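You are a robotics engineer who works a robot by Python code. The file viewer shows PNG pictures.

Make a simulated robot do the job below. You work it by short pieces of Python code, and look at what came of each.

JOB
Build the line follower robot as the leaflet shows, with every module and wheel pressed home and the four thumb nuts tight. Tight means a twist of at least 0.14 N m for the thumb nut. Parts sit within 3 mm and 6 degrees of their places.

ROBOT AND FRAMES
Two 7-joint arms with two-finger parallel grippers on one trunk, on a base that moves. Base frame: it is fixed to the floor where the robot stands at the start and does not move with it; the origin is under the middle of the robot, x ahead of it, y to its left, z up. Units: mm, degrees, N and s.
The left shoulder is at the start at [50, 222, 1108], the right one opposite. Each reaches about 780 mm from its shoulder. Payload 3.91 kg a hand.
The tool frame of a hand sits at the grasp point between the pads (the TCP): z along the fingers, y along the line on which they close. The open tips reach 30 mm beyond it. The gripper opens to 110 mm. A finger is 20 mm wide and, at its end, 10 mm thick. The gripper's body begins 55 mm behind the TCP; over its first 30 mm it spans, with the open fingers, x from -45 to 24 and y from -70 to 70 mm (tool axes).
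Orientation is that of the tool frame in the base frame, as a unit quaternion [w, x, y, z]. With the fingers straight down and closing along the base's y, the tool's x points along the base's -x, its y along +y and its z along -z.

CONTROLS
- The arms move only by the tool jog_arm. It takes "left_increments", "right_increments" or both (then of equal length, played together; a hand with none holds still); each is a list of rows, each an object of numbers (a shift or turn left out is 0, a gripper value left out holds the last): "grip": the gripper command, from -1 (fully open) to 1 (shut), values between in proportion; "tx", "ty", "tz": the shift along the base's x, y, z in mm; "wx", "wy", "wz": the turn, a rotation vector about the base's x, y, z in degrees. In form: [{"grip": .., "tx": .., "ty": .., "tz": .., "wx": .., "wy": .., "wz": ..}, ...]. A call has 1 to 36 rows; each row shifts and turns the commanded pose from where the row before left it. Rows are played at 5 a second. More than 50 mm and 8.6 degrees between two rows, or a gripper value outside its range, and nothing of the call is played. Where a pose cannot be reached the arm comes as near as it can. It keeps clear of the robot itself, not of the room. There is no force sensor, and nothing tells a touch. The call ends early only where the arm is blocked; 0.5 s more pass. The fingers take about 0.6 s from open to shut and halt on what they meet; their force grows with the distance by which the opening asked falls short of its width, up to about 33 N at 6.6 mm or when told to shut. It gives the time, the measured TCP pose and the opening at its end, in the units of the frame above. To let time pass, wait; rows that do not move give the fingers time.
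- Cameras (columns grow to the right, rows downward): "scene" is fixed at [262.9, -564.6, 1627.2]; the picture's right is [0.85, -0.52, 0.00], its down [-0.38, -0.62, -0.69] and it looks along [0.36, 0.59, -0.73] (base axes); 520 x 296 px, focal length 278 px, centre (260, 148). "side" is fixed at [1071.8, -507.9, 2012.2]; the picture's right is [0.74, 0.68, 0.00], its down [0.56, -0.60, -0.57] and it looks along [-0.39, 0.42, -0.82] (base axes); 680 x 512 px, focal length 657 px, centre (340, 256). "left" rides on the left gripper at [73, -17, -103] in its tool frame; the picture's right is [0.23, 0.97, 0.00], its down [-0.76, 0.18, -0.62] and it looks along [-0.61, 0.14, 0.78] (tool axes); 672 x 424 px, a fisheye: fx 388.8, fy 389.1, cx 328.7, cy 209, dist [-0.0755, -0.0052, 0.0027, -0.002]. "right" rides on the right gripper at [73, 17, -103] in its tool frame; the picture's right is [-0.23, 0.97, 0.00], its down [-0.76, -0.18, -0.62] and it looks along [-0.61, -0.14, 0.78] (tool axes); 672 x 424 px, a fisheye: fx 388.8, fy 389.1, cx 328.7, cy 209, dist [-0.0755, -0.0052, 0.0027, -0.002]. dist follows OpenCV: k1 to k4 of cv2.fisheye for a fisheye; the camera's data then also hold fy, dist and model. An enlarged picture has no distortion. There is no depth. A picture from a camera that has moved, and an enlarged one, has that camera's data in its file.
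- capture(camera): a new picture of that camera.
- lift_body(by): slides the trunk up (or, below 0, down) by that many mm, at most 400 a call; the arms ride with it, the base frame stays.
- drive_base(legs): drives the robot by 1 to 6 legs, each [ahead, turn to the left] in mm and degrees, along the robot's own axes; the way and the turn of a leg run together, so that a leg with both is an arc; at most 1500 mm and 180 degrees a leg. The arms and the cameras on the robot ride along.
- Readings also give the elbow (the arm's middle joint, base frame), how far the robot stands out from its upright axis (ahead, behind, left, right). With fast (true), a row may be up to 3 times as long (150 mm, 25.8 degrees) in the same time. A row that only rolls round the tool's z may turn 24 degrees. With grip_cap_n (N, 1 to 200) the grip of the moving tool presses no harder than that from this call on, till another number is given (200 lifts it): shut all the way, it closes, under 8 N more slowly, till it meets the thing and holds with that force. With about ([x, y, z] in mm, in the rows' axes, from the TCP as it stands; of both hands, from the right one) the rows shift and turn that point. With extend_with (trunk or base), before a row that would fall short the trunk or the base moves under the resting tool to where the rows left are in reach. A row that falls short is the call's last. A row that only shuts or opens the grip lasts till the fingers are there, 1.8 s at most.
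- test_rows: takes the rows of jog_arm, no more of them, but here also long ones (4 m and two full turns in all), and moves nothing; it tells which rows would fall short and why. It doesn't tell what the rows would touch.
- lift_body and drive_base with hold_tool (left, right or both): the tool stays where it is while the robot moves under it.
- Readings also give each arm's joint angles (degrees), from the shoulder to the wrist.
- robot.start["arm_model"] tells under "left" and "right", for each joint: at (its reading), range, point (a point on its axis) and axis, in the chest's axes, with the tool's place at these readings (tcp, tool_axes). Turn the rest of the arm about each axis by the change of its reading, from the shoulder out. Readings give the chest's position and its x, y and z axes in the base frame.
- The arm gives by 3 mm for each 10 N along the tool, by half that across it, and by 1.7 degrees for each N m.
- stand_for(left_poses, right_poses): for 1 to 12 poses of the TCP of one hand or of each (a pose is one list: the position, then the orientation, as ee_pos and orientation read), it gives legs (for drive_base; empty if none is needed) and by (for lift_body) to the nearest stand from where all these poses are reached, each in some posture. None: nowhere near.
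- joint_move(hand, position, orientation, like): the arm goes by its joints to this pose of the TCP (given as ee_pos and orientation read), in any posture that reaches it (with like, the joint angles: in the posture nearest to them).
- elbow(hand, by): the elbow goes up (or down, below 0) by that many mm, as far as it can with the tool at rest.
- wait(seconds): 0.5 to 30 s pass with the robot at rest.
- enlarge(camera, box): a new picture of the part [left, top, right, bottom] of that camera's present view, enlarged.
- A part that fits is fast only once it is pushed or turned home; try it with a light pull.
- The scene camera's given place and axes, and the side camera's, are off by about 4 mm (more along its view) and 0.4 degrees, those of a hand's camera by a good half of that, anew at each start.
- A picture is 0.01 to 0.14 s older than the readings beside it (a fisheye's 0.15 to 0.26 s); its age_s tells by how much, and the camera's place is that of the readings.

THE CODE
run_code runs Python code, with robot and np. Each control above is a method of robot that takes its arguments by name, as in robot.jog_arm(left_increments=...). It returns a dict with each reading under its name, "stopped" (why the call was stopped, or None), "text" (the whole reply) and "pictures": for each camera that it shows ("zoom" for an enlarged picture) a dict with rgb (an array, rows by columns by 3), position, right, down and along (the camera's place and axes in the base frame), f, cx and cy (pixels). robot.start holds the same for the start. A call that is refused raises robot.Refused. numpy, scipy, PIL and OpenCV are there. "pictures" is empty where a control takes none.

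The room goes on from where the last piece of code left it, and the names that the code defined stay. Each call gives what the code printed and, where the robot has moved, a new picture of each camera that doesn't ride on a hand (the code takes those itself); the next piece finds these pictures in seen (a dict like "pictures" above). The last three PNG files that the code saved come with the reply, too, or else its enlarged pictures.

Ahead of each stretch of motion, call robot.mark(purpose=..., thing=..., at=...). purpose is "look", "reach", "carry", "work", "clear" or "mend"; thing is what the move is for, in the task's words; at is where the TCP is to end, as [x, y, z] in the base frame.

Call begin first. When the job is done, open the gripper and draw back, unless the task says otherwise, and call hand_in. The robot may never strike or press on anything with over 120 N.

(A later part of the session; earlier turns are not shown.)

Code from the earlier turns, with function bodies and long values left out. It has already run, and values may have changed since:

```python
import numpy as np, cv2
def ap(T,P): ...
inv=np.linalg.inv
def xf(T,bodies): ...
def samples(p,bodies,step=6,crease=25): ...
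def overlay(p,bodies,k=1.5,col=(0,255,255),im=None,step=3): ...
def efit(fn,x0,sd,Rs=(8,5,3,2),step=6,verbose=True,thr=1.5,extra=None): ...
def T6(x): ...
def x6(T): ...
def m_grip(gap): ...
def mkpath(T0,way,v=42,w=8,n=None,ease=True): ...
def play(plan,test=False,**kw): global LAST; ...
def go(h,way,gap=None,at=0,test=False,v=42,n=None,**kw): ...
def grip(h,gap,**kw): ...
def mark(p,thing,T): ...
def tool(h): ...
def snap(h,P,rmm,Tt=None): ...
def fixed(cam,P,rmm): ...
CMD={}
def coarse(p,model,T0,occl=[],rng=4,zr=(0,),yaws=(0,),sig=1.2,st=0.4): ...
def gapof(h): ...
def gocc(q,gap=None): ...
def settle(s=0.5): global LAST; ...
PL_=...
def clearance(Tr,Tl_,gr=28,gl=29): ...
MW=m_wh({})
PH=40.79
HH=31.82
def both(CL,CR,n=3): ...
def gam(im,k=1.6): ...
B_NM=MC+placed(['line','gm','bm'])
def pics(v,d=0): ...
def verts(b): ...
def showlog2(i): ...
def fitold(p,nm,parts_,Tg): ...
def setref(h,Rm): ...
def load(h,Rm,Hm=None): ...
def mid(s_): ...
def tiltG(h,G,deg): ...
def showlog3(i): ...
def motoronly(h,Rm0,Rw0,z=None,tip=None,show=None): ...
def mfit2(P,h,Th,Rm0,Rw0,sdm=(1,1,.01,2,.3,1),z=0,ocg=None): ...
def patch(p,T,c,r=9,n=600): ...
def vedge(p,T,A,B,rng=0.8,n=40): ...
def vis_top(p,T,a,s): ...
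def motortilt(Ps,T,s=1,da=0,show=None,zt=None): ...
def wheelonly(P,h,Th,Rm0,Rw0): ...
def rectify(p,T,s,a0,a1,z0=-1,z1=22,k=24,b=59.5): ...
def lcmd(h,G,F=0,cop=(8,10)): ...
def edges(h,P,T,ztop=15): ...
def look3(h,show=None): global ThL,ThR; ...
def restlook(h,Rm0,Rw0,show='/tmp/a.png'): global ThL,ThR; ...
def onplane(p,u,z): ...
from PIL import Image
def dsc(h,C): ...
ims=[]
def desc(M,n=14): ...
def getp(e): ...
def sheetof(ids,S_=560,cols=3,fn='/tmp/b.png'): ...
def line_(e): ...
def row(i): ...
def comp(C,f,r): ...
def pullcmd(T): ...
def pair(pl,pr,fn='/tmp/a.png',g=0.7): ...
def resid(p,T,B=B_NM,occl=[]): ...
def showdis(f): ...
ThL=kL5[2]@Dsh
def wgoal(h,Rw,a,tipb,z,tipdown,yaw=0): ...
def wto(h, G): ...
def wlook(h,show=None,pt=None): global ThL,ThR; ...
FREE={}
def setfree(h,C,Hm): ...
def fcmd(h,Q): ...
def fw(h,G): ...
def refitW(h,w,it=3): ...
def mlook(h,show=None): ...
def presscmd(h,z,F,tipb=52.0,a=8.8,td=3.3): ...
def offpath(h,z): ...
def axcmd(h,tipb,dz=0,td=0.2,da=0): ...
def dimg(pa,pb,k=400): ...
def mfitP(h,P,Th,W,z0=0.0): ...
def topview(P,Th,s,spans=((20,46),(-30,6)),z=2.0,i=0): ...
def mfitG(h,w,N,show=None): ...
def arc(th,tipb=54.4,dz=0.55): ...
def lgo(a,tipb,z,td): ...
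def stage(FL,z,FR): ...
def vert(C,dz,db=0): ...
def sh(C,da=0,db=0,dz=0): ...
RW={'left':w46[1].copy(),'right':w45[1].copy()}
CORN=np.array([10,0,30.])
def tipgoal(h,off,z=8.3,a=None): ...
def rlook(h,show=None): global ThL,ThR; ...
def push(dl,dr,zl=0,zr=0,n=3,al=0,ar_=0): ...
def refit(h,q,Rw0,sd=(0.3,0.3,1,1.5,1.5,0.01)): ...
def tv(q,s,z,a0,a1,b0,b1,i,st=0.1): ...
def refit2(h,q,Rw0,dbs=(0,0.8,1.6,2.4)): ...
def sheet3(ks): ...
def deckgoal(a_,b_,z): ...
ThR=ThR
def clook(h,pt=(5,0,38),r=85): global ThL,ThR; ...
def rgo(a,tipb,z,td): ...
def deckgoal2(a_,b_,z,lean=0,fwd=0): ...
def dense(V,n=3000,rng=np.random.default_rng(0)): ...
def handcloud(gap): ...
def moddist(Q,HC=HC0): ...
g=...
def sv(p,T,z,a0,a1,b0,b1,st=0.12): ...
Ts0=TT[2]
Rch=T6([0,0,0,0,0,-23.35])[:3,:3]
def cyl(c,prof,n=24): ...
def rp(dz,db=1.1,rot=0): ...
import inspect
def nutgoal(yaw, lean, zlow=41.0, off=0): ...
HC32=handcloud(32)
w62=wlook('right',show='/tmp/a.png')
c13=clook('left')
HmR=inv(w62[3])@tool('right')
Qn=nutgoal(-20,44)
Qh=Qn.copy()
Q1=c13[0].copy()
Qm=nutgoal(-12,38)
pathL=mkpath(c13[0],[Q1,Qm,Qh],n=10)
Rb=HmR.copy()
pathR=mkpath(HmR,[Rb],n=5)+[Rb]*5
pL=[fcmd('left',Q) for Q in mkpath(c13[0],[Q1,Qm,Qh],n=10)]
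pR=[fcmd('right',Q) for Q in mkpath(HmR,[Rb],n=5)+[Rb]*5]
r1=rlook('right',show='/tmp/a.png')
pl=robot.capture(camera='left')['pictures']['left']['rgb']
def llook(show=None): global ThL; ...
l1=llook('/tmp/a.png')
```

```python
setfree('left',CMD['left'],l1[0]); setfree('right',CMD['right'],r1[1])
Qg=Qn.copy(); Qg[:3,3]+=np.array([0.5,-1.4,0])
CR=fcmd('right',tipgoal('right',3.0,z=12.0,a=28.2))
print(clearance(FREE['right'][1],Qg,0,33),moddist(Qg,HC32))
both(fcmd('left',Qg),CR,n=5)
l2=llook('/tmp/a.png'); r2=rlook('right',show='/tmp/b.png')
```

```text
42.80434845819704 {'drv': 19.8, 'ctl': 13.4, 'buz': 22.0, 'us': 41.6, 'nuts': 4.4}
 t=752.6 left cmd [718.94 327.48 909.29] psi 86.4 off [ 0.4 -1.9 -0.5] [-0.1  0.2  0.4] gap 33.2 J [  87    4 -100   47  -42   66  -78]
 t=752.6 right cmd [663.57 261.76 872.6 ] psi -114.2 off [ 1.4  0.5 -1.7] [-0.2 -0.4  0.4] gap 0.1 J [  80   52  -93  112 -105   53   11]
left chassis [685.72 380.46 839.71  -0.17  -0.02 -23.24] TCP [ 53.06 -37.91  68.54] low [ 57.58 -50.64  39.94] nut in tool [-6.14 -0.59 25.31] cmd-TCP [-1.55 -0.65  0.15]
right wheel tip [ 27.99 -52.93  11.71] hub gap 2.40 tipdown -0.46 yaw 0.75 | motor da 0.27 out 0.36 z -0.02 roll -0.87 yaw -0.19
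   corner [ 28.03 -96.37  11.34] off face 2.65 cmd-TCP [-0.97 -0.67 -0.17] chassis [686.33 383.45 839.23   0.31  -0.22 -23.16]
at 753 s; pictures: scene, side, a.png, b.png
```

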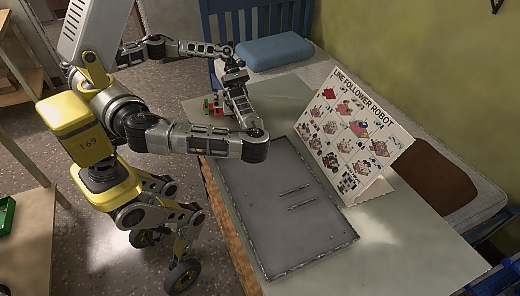

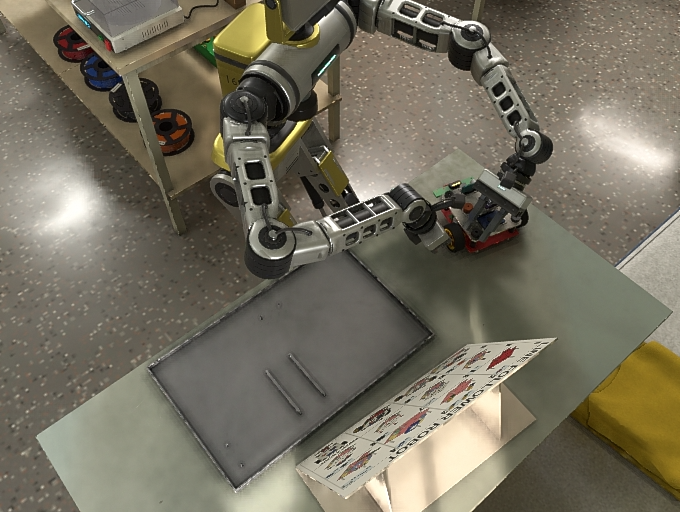

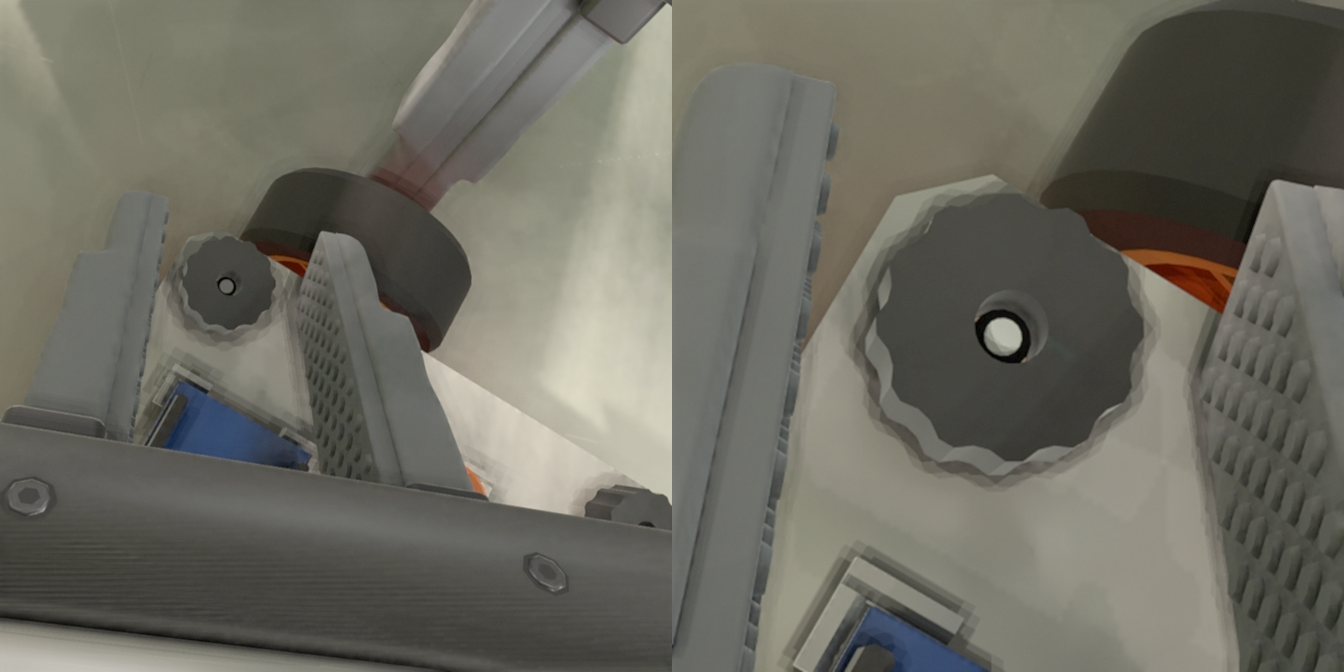

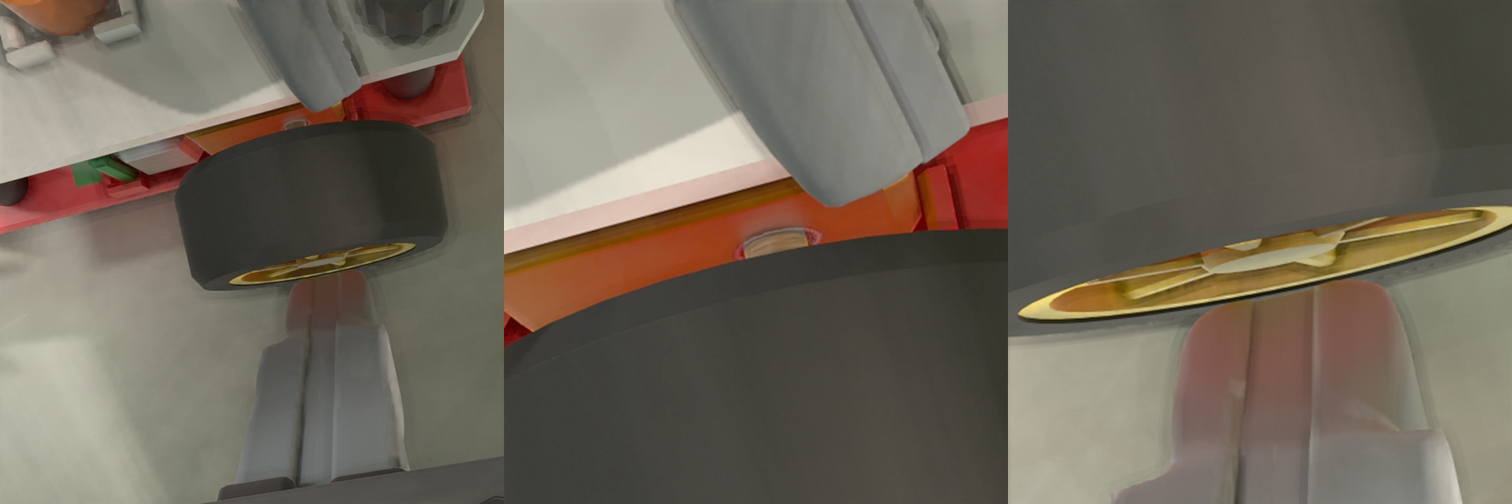

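```python
def rlook2(show=None):
    global ThR
    h='right'; s=-1
    Tt=tool(h); Th=ThR; Rw=RW[h]; Mm=PL_['gm'][1]; N=T6([8,s*49.96,0,0,0,0])
    P=[snap(h,ap(Th,(22,s*72,15)),55,Tt),snap(h,ap(Th,(28,s*62,10)),18,Tt),snap(h,ap(Th,(5,s*35,35)),78,Tt),snap(h,ap(Th,(-10,s*59,8)),22,Tt),snap(h,ap(Th,(28,s*94,10)),22,Tt)]
    oc=gocc(P[0])+xf(tool('left'),m_grip(gapof('left')))
    Th=coarse(P[2],B_NM,Th,oc+xf(Th@Rw,MW),3,(-1,0,1))
    def fn(x):
        T=Th@T6(x[:6]); B=xf(T,B_NM)+xf(T@Rw@T6(x[6:12]),MW)+xf(T@N@T6(x[12:]),Mm)+oc
        return [(p,B) for p in P]
    x=efit(fn,np.zeros(18),(2,2,2,0.7,0.7,0.6)+(0.4,0.6,1,1.5,1.5,0.01)+(0.6,0.6,0.5,1,0.7,0.6),Rs=(10,7,5,3,2,2),step=4,verbose=False)
    Th=Th@T6(x[:6]); R_=Rw@T6(x[6:12]); RW[h]=R_; ThR=Th
    Hm=inv(Th)@Tt; c=ap(Hm,CORN); f=ap(R_,(0,0,0))
    print(h,'wheel tip',ap(R_,(0,0,PH)).round(2),'face',f.round(2),'hub gap %.2f'%(s*ap(R_,(0,0,HH))[1]-59.5),'tipdown %.2f yaw %.2f'%(-np.degrees(R_[2,2]),np.degrees(R_[0,2])),'| motor da %.2f out %.2f z %.2f roll %.2f yaw %.2f'%(x[12],s*x[13],x[14],-s*x[15],x[17]))
    print('   corner',c.round(2),'off face %.2f'%(s*(c[1]-f[1])),'cmd-TCP',(Rch.T@(CMD[h][:3,3]-Ts0[:3,3])-Hm[:3,3]).round(2),'chassis',x6(Th),'tool tilt %.2f'%np.degrees(np.arcsin(Hm[1,2])))
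    if show: Image.fromarray(np.hstack([gam(P[i]['rgb'],1.5) for i in (0,1,4)])).resize((1512,504)).save(show)
    return R_,Hm,P,Th
r2=rlook2()
mark('work','right wheel (car held by a thumb nut)',sh(CMD['left'],0,0,2))
grip('left',0,grip_cap_n=5); settle()
r3=rlook2(); l3=llook('/tmp/a.png')
s0=fixed('side',ap(Ts0,(30,-60,10)),60)
```

```text
right wheel tip [ 28.34 -52.99  12.47] face [ 27.68 -93.78  11.89] hub gap 2.46 tipdown -0.82 yaw 0.93 | motor da 0.44 out 0.53 z 0.20 roll -1.09 yaw -0.14
   corner [ 28.04 -96.33  11.26] off face 2.55 cmd-TCP [-1.02 -0.71 -0.08] chassis [686.38 383.4  839.28   0.29  -0.27 -23.2 ] tool tilt 30.37
 t=754.5 left cmd [718.94 327.48 909.29] psi 86.4 off [ 0.5 -2.1 -0.3] [-0.1  0.2  0.3] gap 20.1 J [  87    4 -100   47  -42   66  -78]
right wheel tip [ 28.6  -52.98  12.67] face [ 28.39 -93.76  12.06] hub gap 2.44 tipdown -0.86 yaw 0.29 | motor da -0.03 out 0.19 z -0.75 roll -1.11 yaw 0.16
   corner [ 28.83 -96.36  11.26] off face 2.60 cmd-TCP [-1.88 -0.67 -0.08] chassis [686.13 383.6  839.27   0.29  -0.23 -23.44] tool tilt 30.39
left chassis [685.38 380.67 839.48  -0.24  -0.05 -23.53] TCP [ 53.85 -37.79  68.78] low [ 58.41 -50.45  40.17] nut in tool [-6.39  0.25 25.39] cmd-TCP [-2.34 -0.77 -0.09]
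at 755 s; pictures: scene, side, a.png
```

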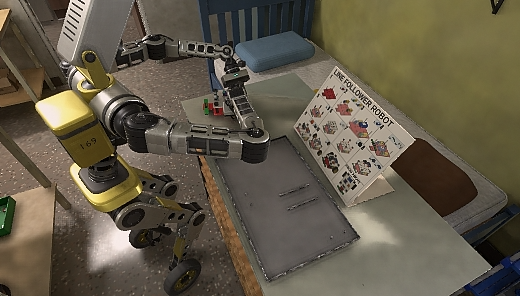

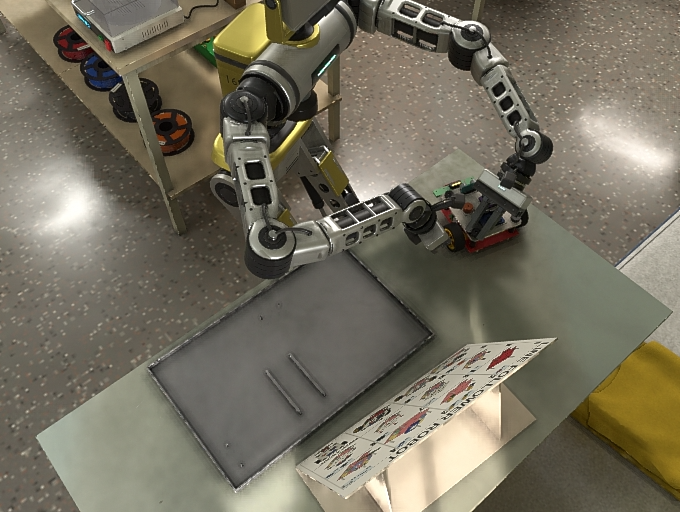

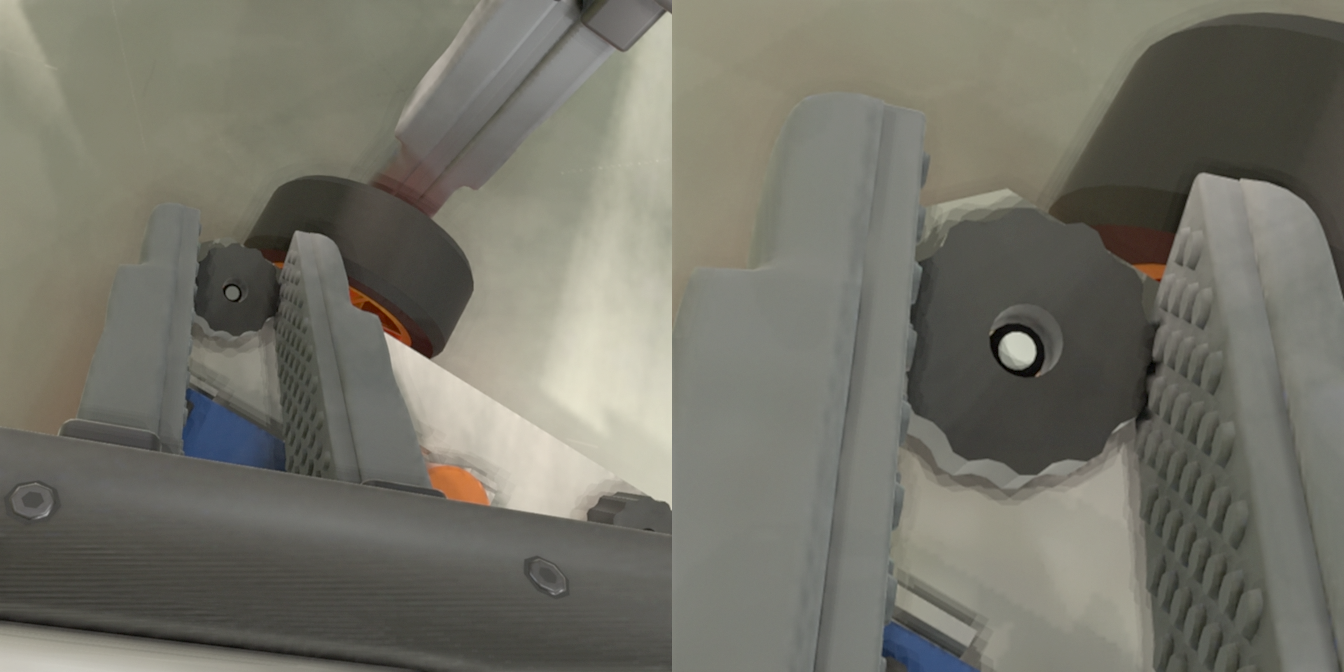

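```python
go('left',[sh(CMD['left'],0,0.6,2.0)],n=3); settle()
r4=rlook2('/tmp/a.png'); l4=llook()
D=inv(r3[1]@inv(r4[1]))  # chassis now, in chassis-before (right hand at rest)
D=r3[1]@inv(r4[1]); print('chassis motion',x6(D),'axle',(ap(D,(28,-80,12))-np.array([28,-80,12])).round(2))
```

```text
t=755.9 left cmd [719.18 328.03 911.29] psi 86.4 off [-0.4  0.1 -1.3] [-0.1  0.2  0.3] gap 20.1 J [  87    5 -100   48  -42   66  -77]
right wheel tip [ 27.87 -52.6   10.69] face [ 28.23 -93.39   9.92] hub gap 2.07 tipdown -1.08 yaw -0.50 | motor da -0.06 out -0.03 z -0.25 roll -0.17 yaw 0.17
   corner [ 28.79 -96.26   9.45] off face 2.87 cmd-TCP [-1.98 -0.57  1.96] chassis [686.18 383.46 839.88  -0.38  -0.53 -23.38] tool tilt 30.97
left chassis [685.14 381.99 840.02  -0.72  -0.26 -23.51] TCP [ 53.95 -37.94  68.98] low [ 58.37 -50.39  40.25] nut in tool [-6.43  0.25 25.46] cmd-TCP [-2.44 -0.02  1.71]
chassis motion [ 0.01 -0.24  0.61 -0.58 -0.43  0.06] axle [ 0.   -0.08  1.63]
at 756 s; pictures: scene, side, a.png
```

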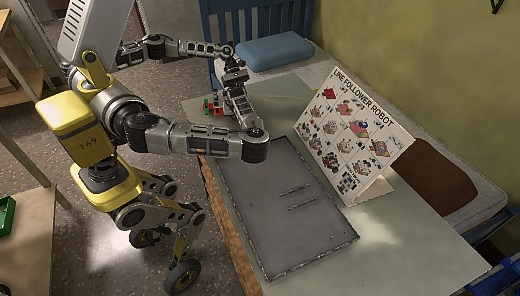

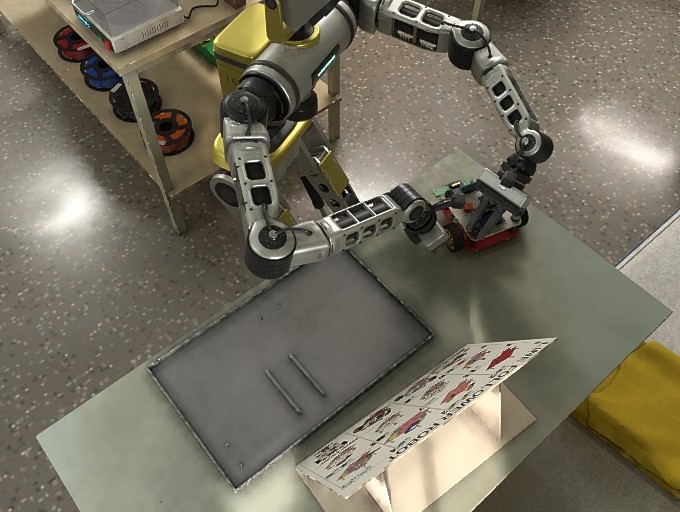

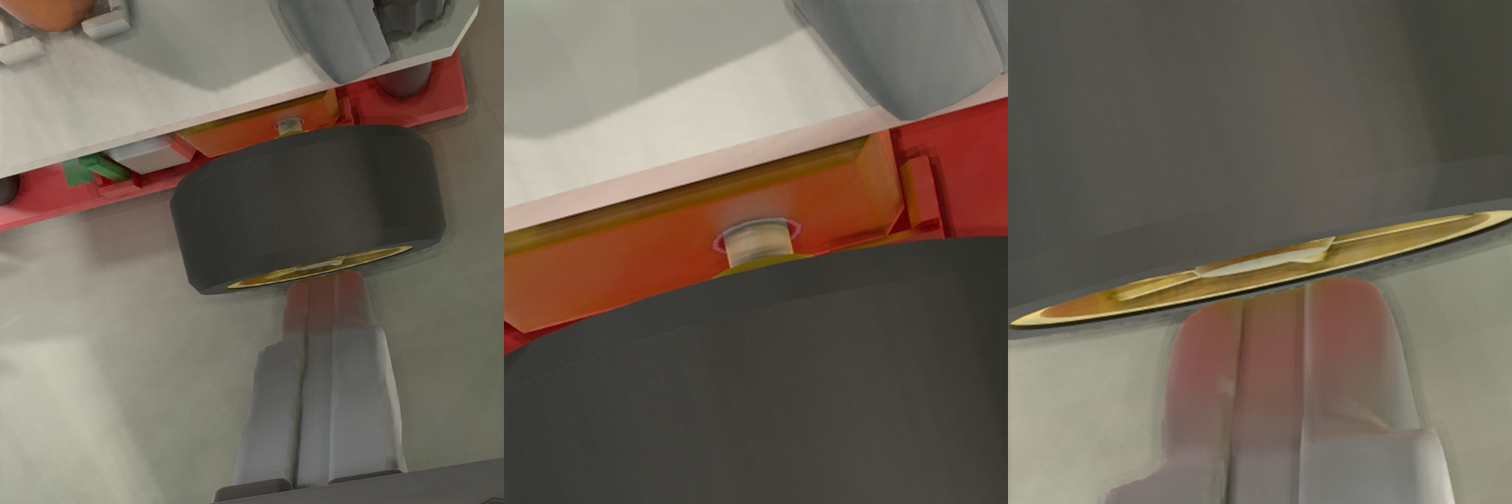

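```python
Ca=sh(CMD['right'],-0.5,1.6,2.2); Cb=sh(Ca,0,2.0,0.3)
mark('work','right wheel',Cb)
play({'right':(mkpath(CMD['right'],[Ca],n=2)+mkpath(Ca,[Cb],n=4),{})}); settle()
r5=rlook2('/tmp/a.png'); l5=llook()
def mview(rs_): Image.fromarray(np.vstack([topview(r[2],r[3],-1,((-30,10),),z=0.5,i=3)[:150] for r in rs_])).save('/tmp/b.png')
mview([r3,r4,r5])
```

```text
t=757.7 right cmd [664.54 265.27 875.1 ] psi -114.2 off [ 0.4 -0.9 -1.3] [-0.1 -0.4  0.3] gap 0.1 J [  81   51  -92  112 -105   53   12]
right wheel tip [ 29.12 -52.81  13.55] face [ 28.83 -93.59  12.56] hub gap 2.28 tipdown -1.40 yaw 0.40 | motor da -0.04 out -0.00 z -0.14 roll -0.13 yaw 0.17
   corner [ 28.32 -93.03  11.39] off face -0.56 cmd-TCP [-2.05 -0.2   2.52] chassis [685.6  384.03 840.48  -0.42  -0.56 -23.41] tool tilt 30.97
left chassis [685.32 381.83 839.91  -0.86  -0.48 -23.42] TCP [ 54.06 -38.09  68.85] low [ 58.37 -50.44  40.06] nut in tool [-6.36  0.24 25.28] cmd-TCP [-2.55  0.13  1.84]
at 758 s; pictures: scene, side, a.png, b.png
```

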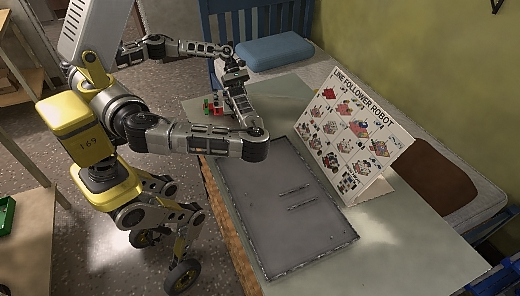

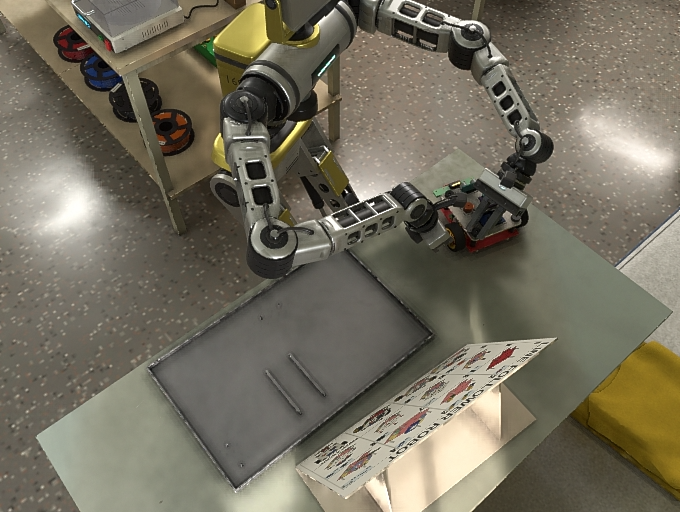

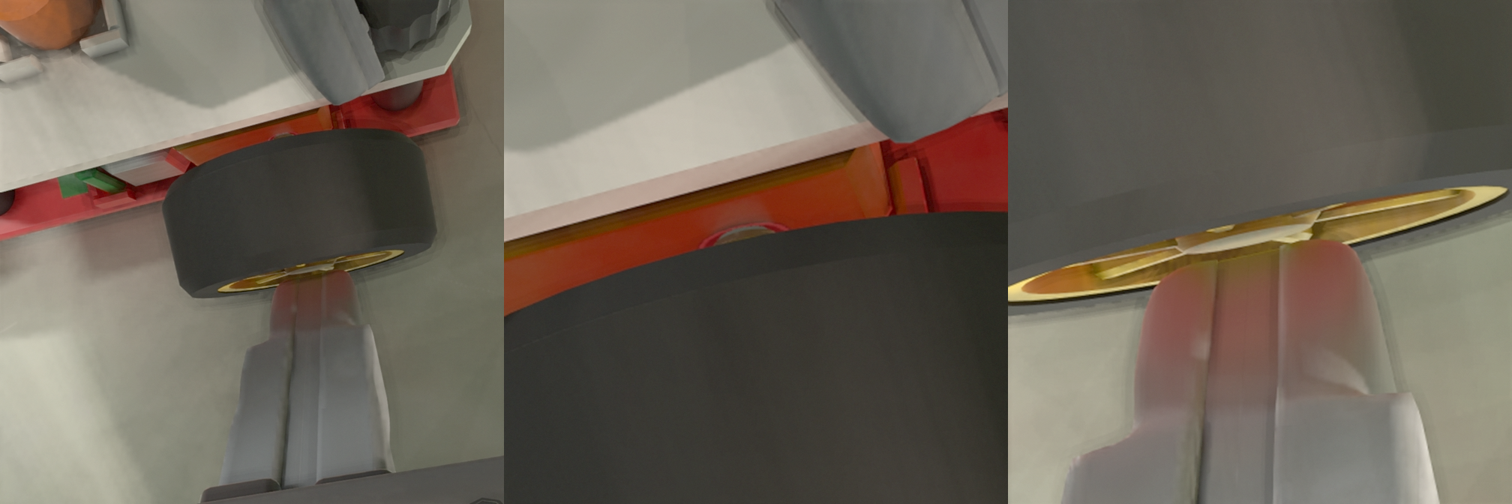

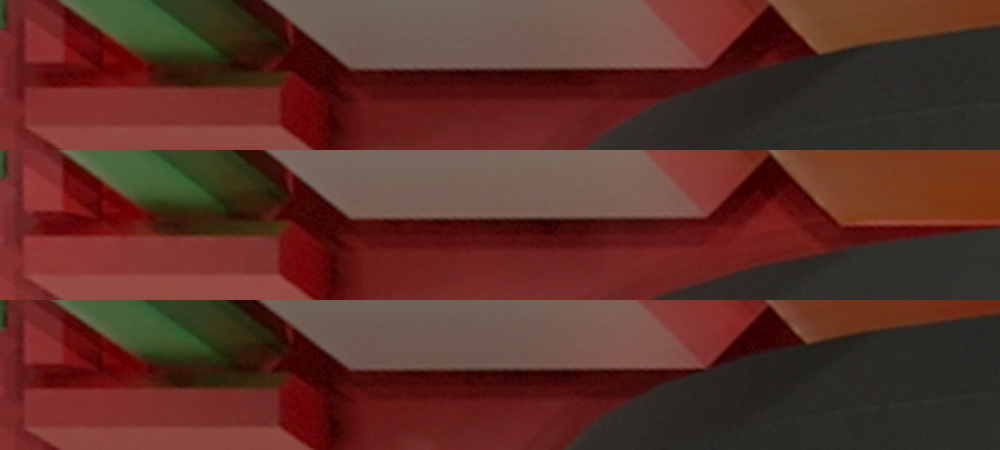

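```python
def wfit(r,faceb,td=-1.0,zt=11.9):
    R_,Hm,P,Th=r
    W0=wgoal('right',R_,28.1,faceb-PH,zt,td)
    oc=gocc(P[0])+xf(tool('left'),m_grip(gapof('left')))+xf(Th,B_NM)
    fn=lambda x:[(p,xf(Th@W0@T6(x),MW)+oc) for p in (P[0],P[1],P[4])]
    x=efit(fn,np.zeros(6),(0.3,0.3,1,1.5,1.5,0.01),Rs=(9,6,4,3,2,2),step=3,verbose=False)
    W=W0@T6(x); print('tip',ap(W,(0,0,PH)).round(2),'face',ap(W,(0,0,0)).round(2),'tipdown %.2f yaw %.2f'%(-np.degrees(W[2,2]),np.degrees(W[0,2])))
    return W
for fb,td in ((92.5,-1),(92,-2),(93,-2.5),(91.5,0)): W=wfit(r5,fb,td)
Image.fromarray(np.vstack([gam(tv(r,-1,10.5,12,44,87,96,4,0.035)['rgb'],1.6) for r in (r3,r4,r5)])).save('/tmp/a.png')
```

```text
tip [ 28.05 -51.65  12.45] face [ 28.03 -92.42  11.27] tipdown -1.65 yaw 0.03
tip [ 28.04 -51.62  12.35] face [ 28.03 -92.4   11.17] tipdown -1.65 yaw 0.01
tip [ 28.11 -52.04  11.99] face [ 28.03 -92.79  10.01] tipdown -2.78 yaw 0.12
tip [ 27.98 -50.75  10.99] face [ 28.12 -91.54  11.15] tipdown 0.23 yaw -0.19
at 758 s; pictures: a.png
```

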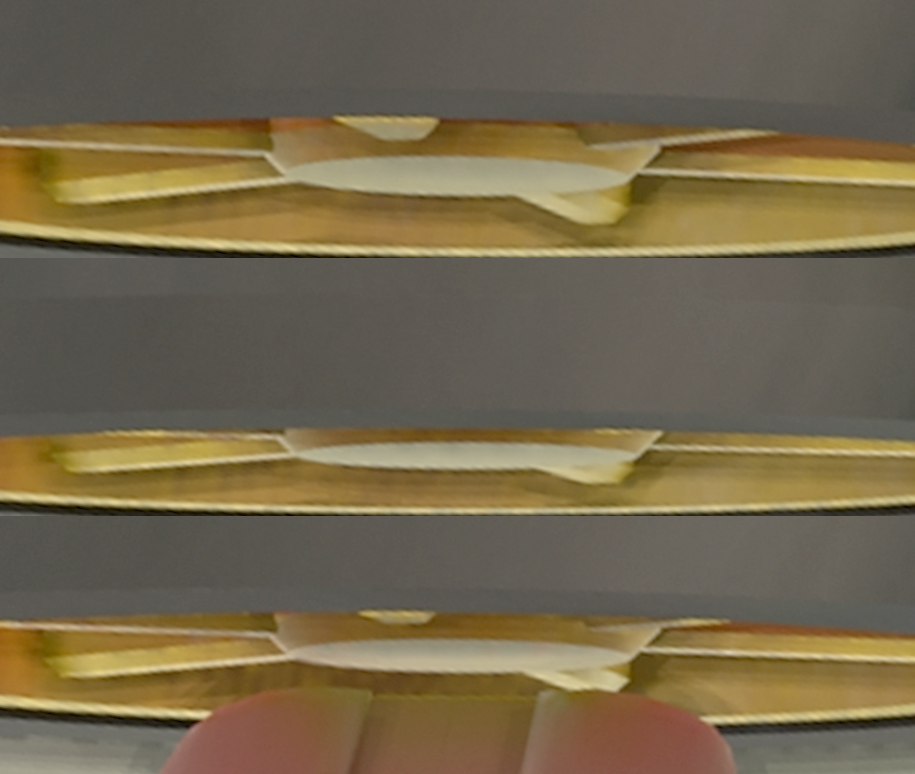

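```python
go('right',[sh(CMD['right'],0,2.0,0.0)],n=5); settle()
RW['right']=wgoal('right',RW['right'],28.1,50.8,11.8,-0.3)
r6=rlook2('/tmp/c.png'); l6=llook()
for fb,td in ((92.3,-1.5),(91.5,0)): W=wfit(r6,fb,td)
mview([r3,r5,r6])
def hview(rs_): Image.fromarray(np.vstack([gam(tv(r,-1,11.5,12,44,87,96,4,0.035)['rgb'],1.6) for r in rs_])).save('/tmp/a.png')
hview([r3,r5,r6])
```

```text
t=759.4 right cmd [665.33 267.1  875.1 ] psi -114.2 off [-0.9 -1.1 -1.2] [-0.2 -0.3  0.2] gap 0.1 J [  81   51  -92  112 -105   53   12]
right wheel tip [ 28.56 -50.65  12.64] face [ 28.52 -91.44  12.18] hub gap 0.12 tipdown -0.66 yaw 0.07 | motor da -0.07 out -0.02 z -0.16 roll -0.15 yaw 0.18
   corner [ 27.94 -91.8   11.13] off face 0.35 cmd-TCP [-1.61  0.57  2.78] chassis [685.43 383.62 841.09  -0.38  -0.5  -23.26] tool tilt 30.96
left chassis [685.43 381.97 839.74  -0.89  -0.39 -23.42] TCP [ 53.98 -38.05  69.1 ] low [ 58.33 -50.37  40.31] nut in tool [-6.47  0.22 25.51] cmd-TCP [-2.47  0.1   1.59]
tip [ 28.15 -51.2   12.13] face [ 28.05 -91.97  10.67] tipdown -2.05 yaw 0.15
tip [ 28.58 -50.67  12.61] face [ 28.5  -91.46  12.18] tipdown -0.59 yaw 0.11
at 760 s; pictures: scene, side, c.png, b.png, a.png
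```

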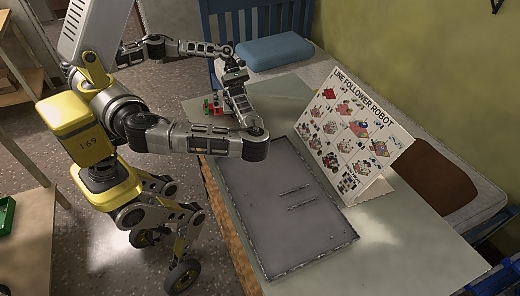

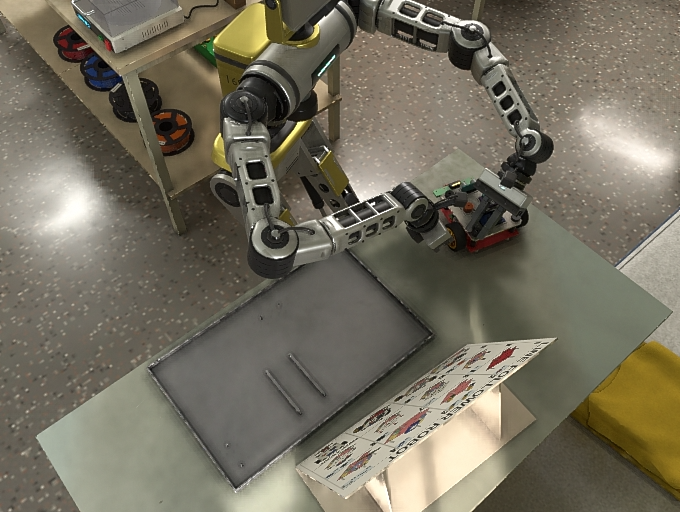

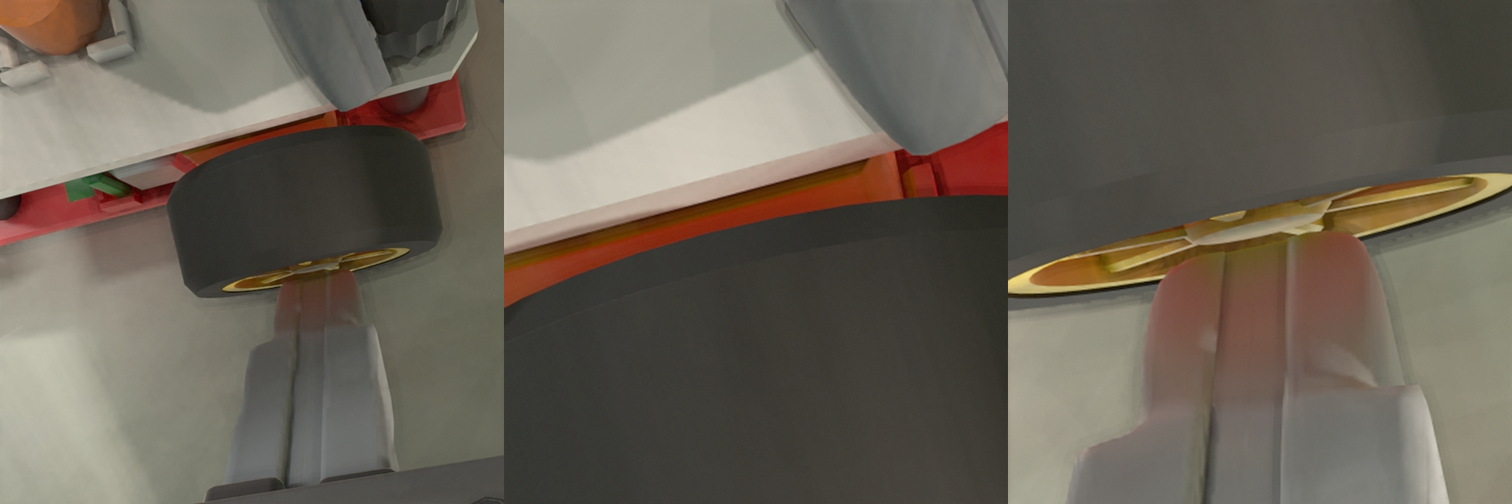

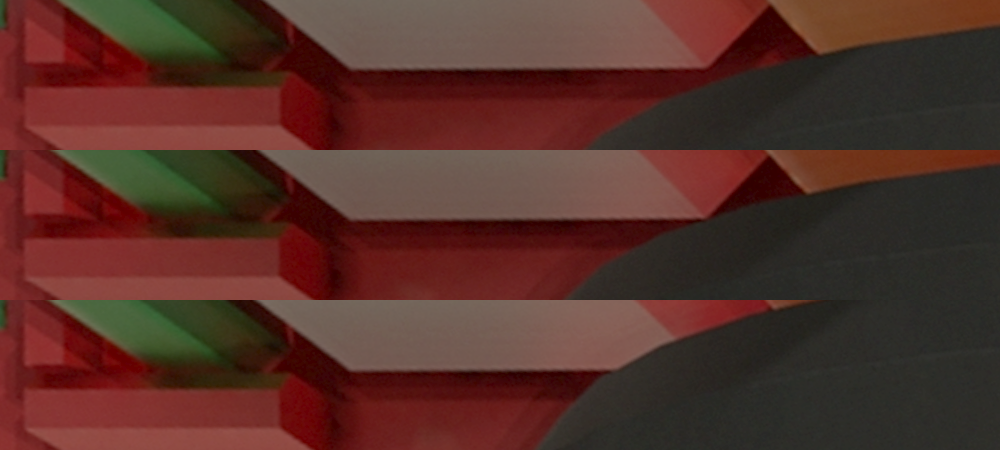

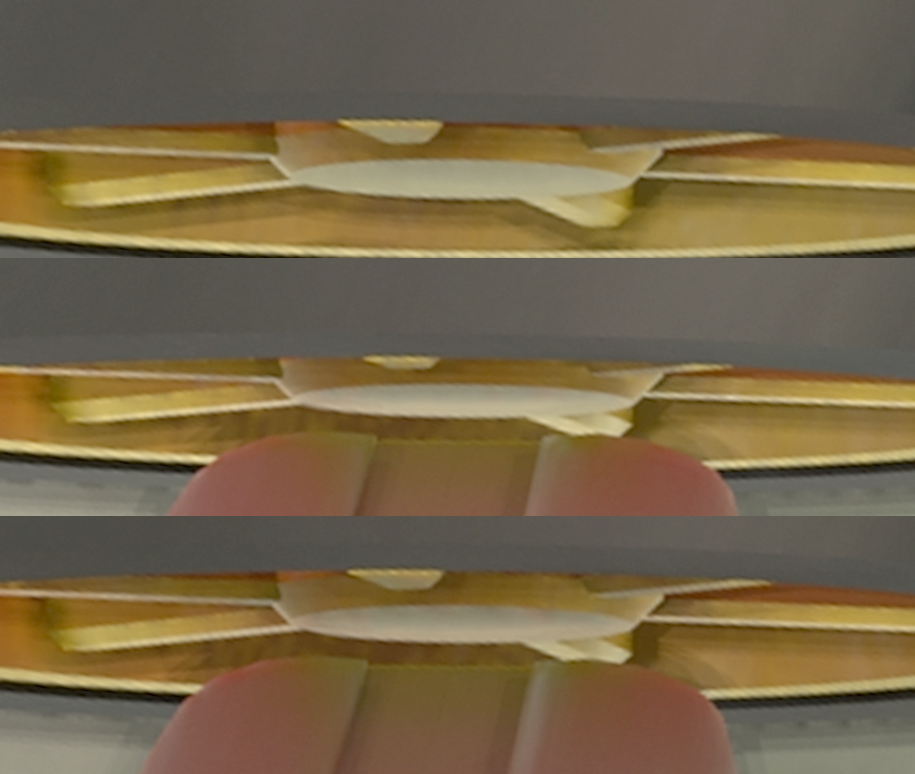

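```python
go('right',[sh(CMD['right'],0,1.6,0.0)],n=4); settle()
RW['right']=wgoal('right',RW['right'],28.1,50.7,11.9,-0.3)
r7=rlook2('/tmp/c.png'); l7=llook()
mview([r3,r6,r7]); hview([r3,r6,r7])
```

```text
t=761.1 right cmd [665.97 268.57 875.1 ] psi -114.2 off [ 0.7 -2.3 -0.6] [-0.4 -0.3  0.3] gap 0.1 J [  81   51  -92  111 -105   53   12]
right wheel tip [ 28.91 -50.4   15.21] face [ 28.49 -91.18  14.46] hub gap -0.13 tipdown -1.05 yaw 0.58 | motor da 0.18 out -0.00 z -0.25 roll 0.29 yaw -1.10
   corner [ 28.57 -91.04  11.76] off face -0.14 cmd-TCP [-2.25  1.3   2.03] chassis [686.26 383.75 840.58  -0.3   -0.59 -23.29] tool tilt 30.65
left chassis [685.15 383.3  839.92  -0.9   -0.39 -23.35] TCP [ 54.04 -38.14  68.92] low [ 58.35 -50.44  40.11] nut in tool [-6.39  0.22 25.31] cmd-TCP [-2.53  0.18  1.77]
at 762 s; pictures: scene, side, c.png, b.png, a.png
```

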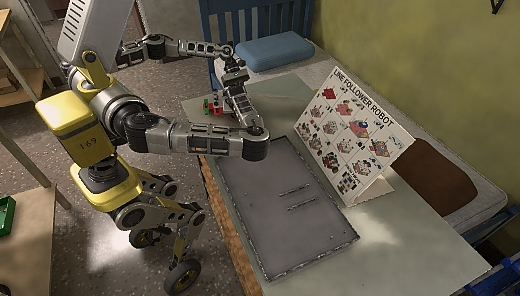

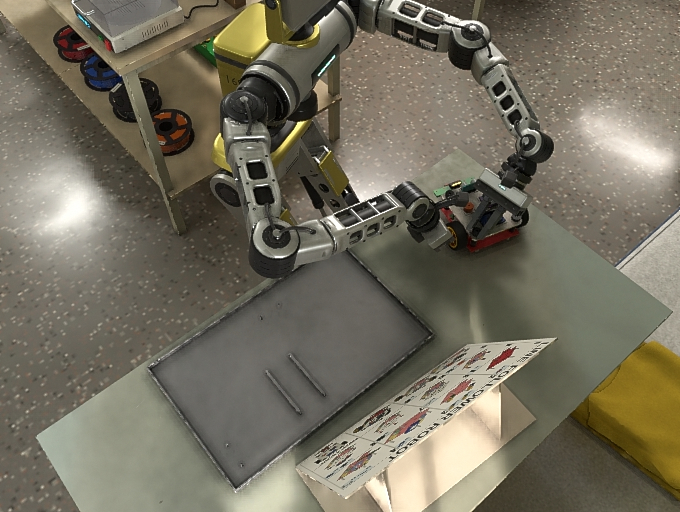

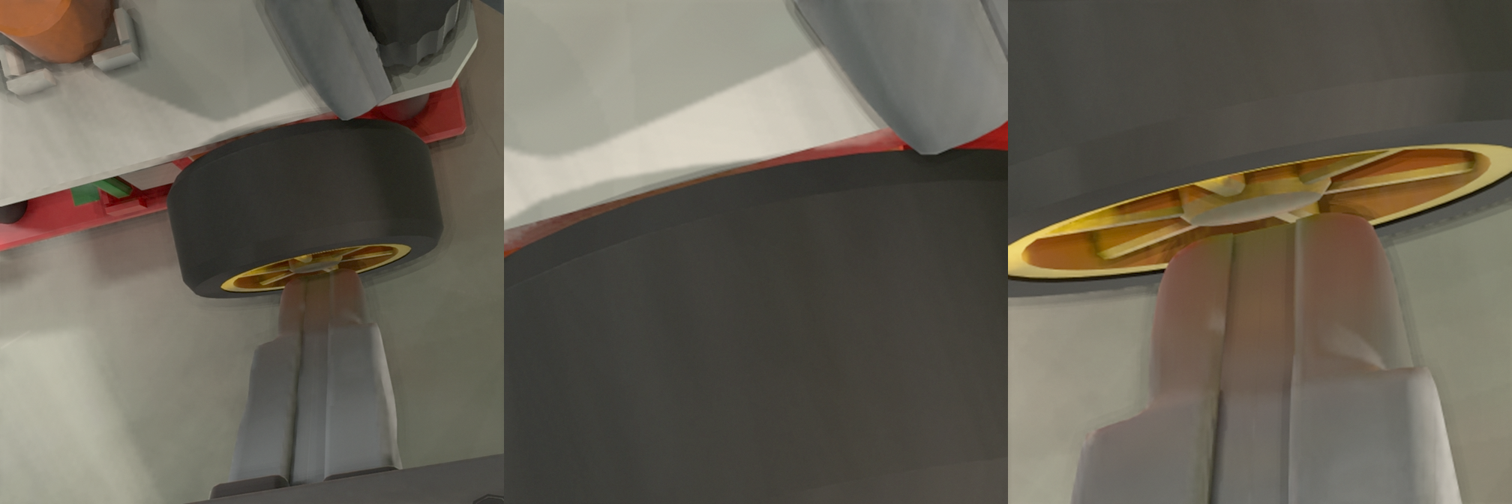

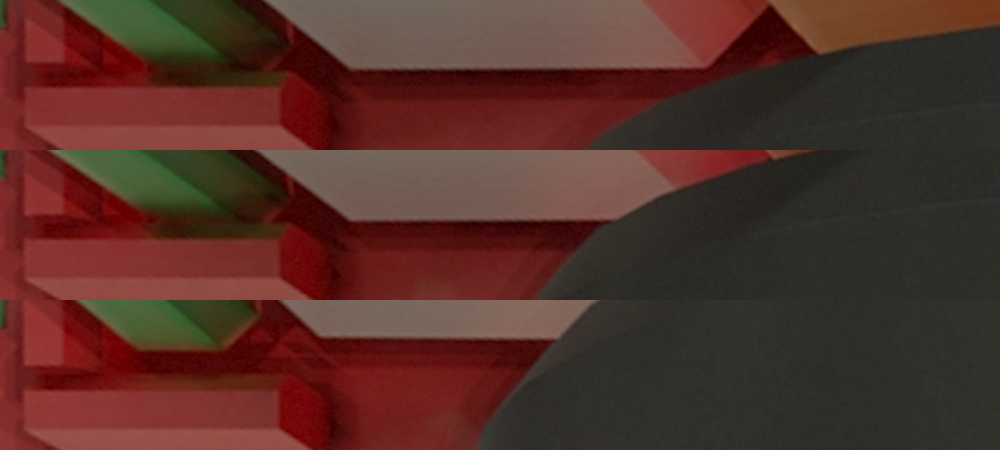

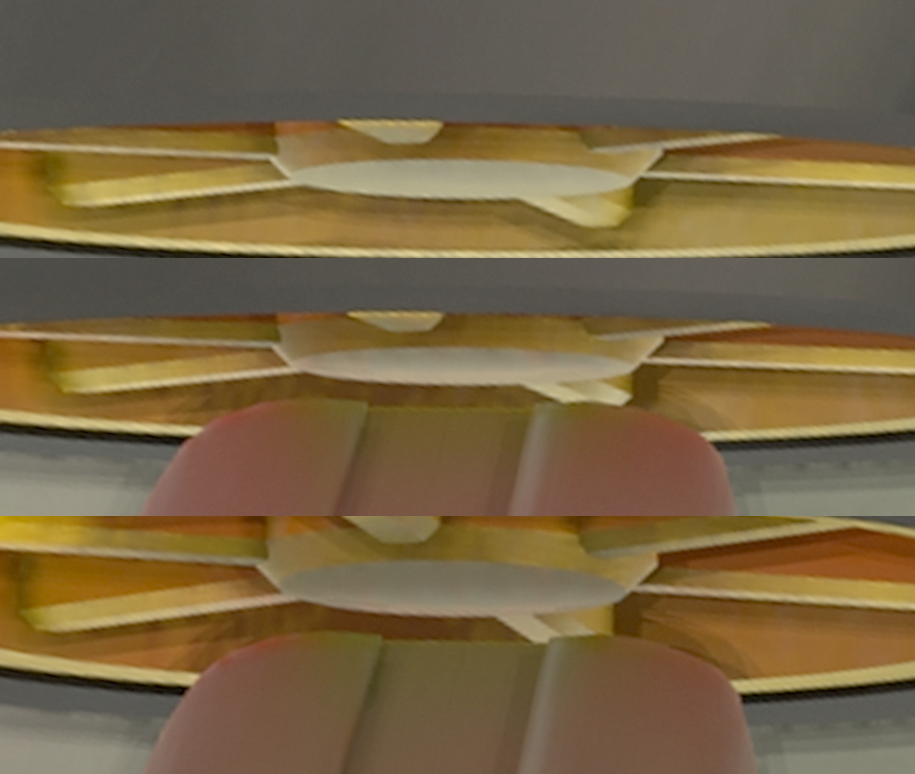

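```python
def jfit(r,roll0,dz0=0.6,verbose=True):
    R_,Hm,P,Th=r
    Mm=PL_['gm'][1]; N=T6([8,-49.96,0,0,0,0])
    Wn=wgoal('right',R_,28.1,50.7,11.85,0)
    oc=gocc(P[0])+xf(tool('left'),m_grip(gapof('left')))+xf(Th,B_NM)
    def M(x): return N@T6([x[0],x[1],x[2]+dz0,x[3]-roll0,x[4],x[5]])@inv(N)
    fn=lambda x:[(p,xf(Th@M(x)@Wn@T6(x[6:]),MW)+xf(Th@M(x)@N,Mm)+oc) for p in P]
    x=efit(fn,np.zeros(12),(0.4,0.4,1,2,1,0.6)+(0.1,0.1,0.2,0.3,0.3,0.01),Rs=(10,7,5,3,2,2),step=3,verbose=False)
    W=M(x)@Wn@T6(x[6:])
    print('motor da %.2f in %.2f z %.2f rollin %.2f pitch %.2f yaw %.2f'%(x[0],x[1],x[2]+dz0,roll0-x[3],x[4],x[5]),'| wheel face',ap(W,(0,0,0)).round(2),'tipdown %.2f'%(-np.degrees(W[2,2])),'rel',x[6:].round(2))
    return W,M(x),fn(x)
for ro,dz in ((3,0.5),(5,0.9),(7,1.2)): J=jfit(r7,ro,dz)
J6=jfit(r6,0,0)
J=jfit(r7,5,0.9)
ims=[np.asarray(overlay(p,b)) for p,b in (J[2][0],J[2][3])]
print(ims[0].shape)
Image.fromarray(np.hstack(ims)).save('/tmp/a.png')
```

```text
motor da 0.38 in -0.21 z 1.77 rollin 3.51 pitch 1.16 yaw -0.11 | wheel face [ 28.7  -91.04  15.75] tipdown 3.39 rel [-0.04  0.01 -0.09 -0.12  0.02  0.  ]
motor da -0.61 in 0.13 z 0.18 rollin 5.57 pitch 2.39 yaw -0.08 | wheel face [ 28.07 -90.16  15.1 ] tipdown 6.01 rel [-0.08 -0.06 -0.07  0.43 -0.39  0.  ]
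motor da -0.02 in -0.12 z 0.96 rollin 6.63 pitch -0.77 yaw 0.06 | wheel face [ 27.96 -89.89  17.78] tipdown 7.08 rel [-0.04 -0.01  0.04  0.47 -0.1   0.  ]
motor da -0.06 in 0.12 z 0.25 rollin -0.43 pitch 0.11 yaw 0.26 | wheel face [ 28.4  -91.22  11.81] tipdown -0.96 rel [-0.15  0.06  0.16 -0.52 -0.32 -0.  ]
motor da -0.61 in 0.13 z 0.18 rollin 5.57 pitch 2.39 yaw -0.08 | wheel face [ 28.07 -90.16  15.1 ] tipdown 6.01 rel [-0.08 -0.06 -0.07  0.43 -0.39  0.  ]
Traceback (most recent call last):
  File "code459", line 15, in <module>
    ims=[np.asarray(overlay(p,b)) for p,b in (J[2][0],J[2][3])]
                    ~~~~~~~^^^^^
TypeError: 'tuple' object is not callable
at 762 s; pictures: none, as the robot has not moved
```

```python
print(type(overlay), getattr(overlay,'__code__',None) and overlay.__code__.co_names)
import types
names=set()
for k,f in list(globals().items()):
    if isinstance(f,types.FunctionType):
        st=[f.__code__]
        while st:
            c=st.pop(); names|={(n,k) for n in c.co_names}; st+=[x for x in c.co_consts if isinstance(x,types.CodeType)]
for n in ['J','J6','D','W','r1','r2','r3','r4','r5','r6','r7','l1','l2','s0','Ca','Cb','CR','Q','Q1','Qm','Qn','Qh','Qg','Rb','G','G1','G2','Ga','Gb','z','uv','p','pl','pr','m','r','up','ims','ro','dz','fb','td']:
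    u=[k for nn,k in names if nn==n]
    if u: print(n,u)
```

```text
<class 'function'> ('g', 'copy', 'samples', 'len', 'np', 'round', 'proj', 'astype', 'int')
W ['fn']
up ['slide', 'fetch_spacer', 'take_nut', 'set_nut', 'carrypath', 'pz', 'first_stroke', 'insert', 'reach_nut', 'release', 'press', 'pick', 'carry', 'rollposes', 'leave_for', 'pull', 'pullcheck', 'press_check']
at 762 s; pictures: none, as the robot has not moved
```

```python
print(type(g),type(samples))
def ov(p,bodies,k=1.5):
    global g
    g_=g; g=gam
    try: return np.asarray(overlay(p,bodies,k))
    finally: g=g_
ims=[ov(p,b) for p,b in (J[2][0],J[2][3])]
Image.fromarray(np.hstack(ims)).save('/tmp/a.png')
Image.fromarray(np.hstack([gam(r6[2][3]['rgb'],1.7),gam(r7[2][3]['rgb'],1.7)])).save('/tmp/b.png')
Image.fromarray(np.hstack([gam(l6[1][0]['rgb'],1.5),gam(l7[1][0]['rgb'],1.5)])).save('/tmp/c.png')
```

```text
<class 'tuple'> <class 'function'>
Traceback (most recent call last):
  File "code461", line 7, in <module>
    ims=[ov(p,b) for p,b in (J[2][0],J[2][3])]
         ~~^^^^^
  File "code461", line 5, in ov
    try: return np.asarray(overlay(p,bodies,k))
                           ~~~~~~~^^^^^^^^^^^^
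  File "code244", line 4, in gam
    def gam(im,k=1.6): return (255*(im/255.)**(1/k)).astype(np.uint8)
                                    ~~^~~~~
TypeError: unsupported operand type(s) for /: 'dict' and 'float'
at 762 s; pictures: none, as the robot has not moved
```

```python
def g(p,k=1.5): return gam(p['rgb'],k)
def ov(p,bodies,k=1.5): return np.asarray(overlay(p,bodies,k))
ims=[ov(p,b) for p,b in (J[2][0],J[2][3])]
Image.fromarray(np.hstack(ims)).save('/tmp/a.png')
Image.fromarray(np.hstack([gam(r6[2][3]['rgb'],1.7),gam(r7[2][3]['rgb'],1.7)])).save('/tmp/b.png')
Image.fromarray(np.hstack([gam(l6[1][0]['rgb'],1.5),gam(l7[1][0]['rgb'],1.5)])).save('/tmp/c.png')
```

```text
at 762 s; pictures: a.png, b.png, c.png
```

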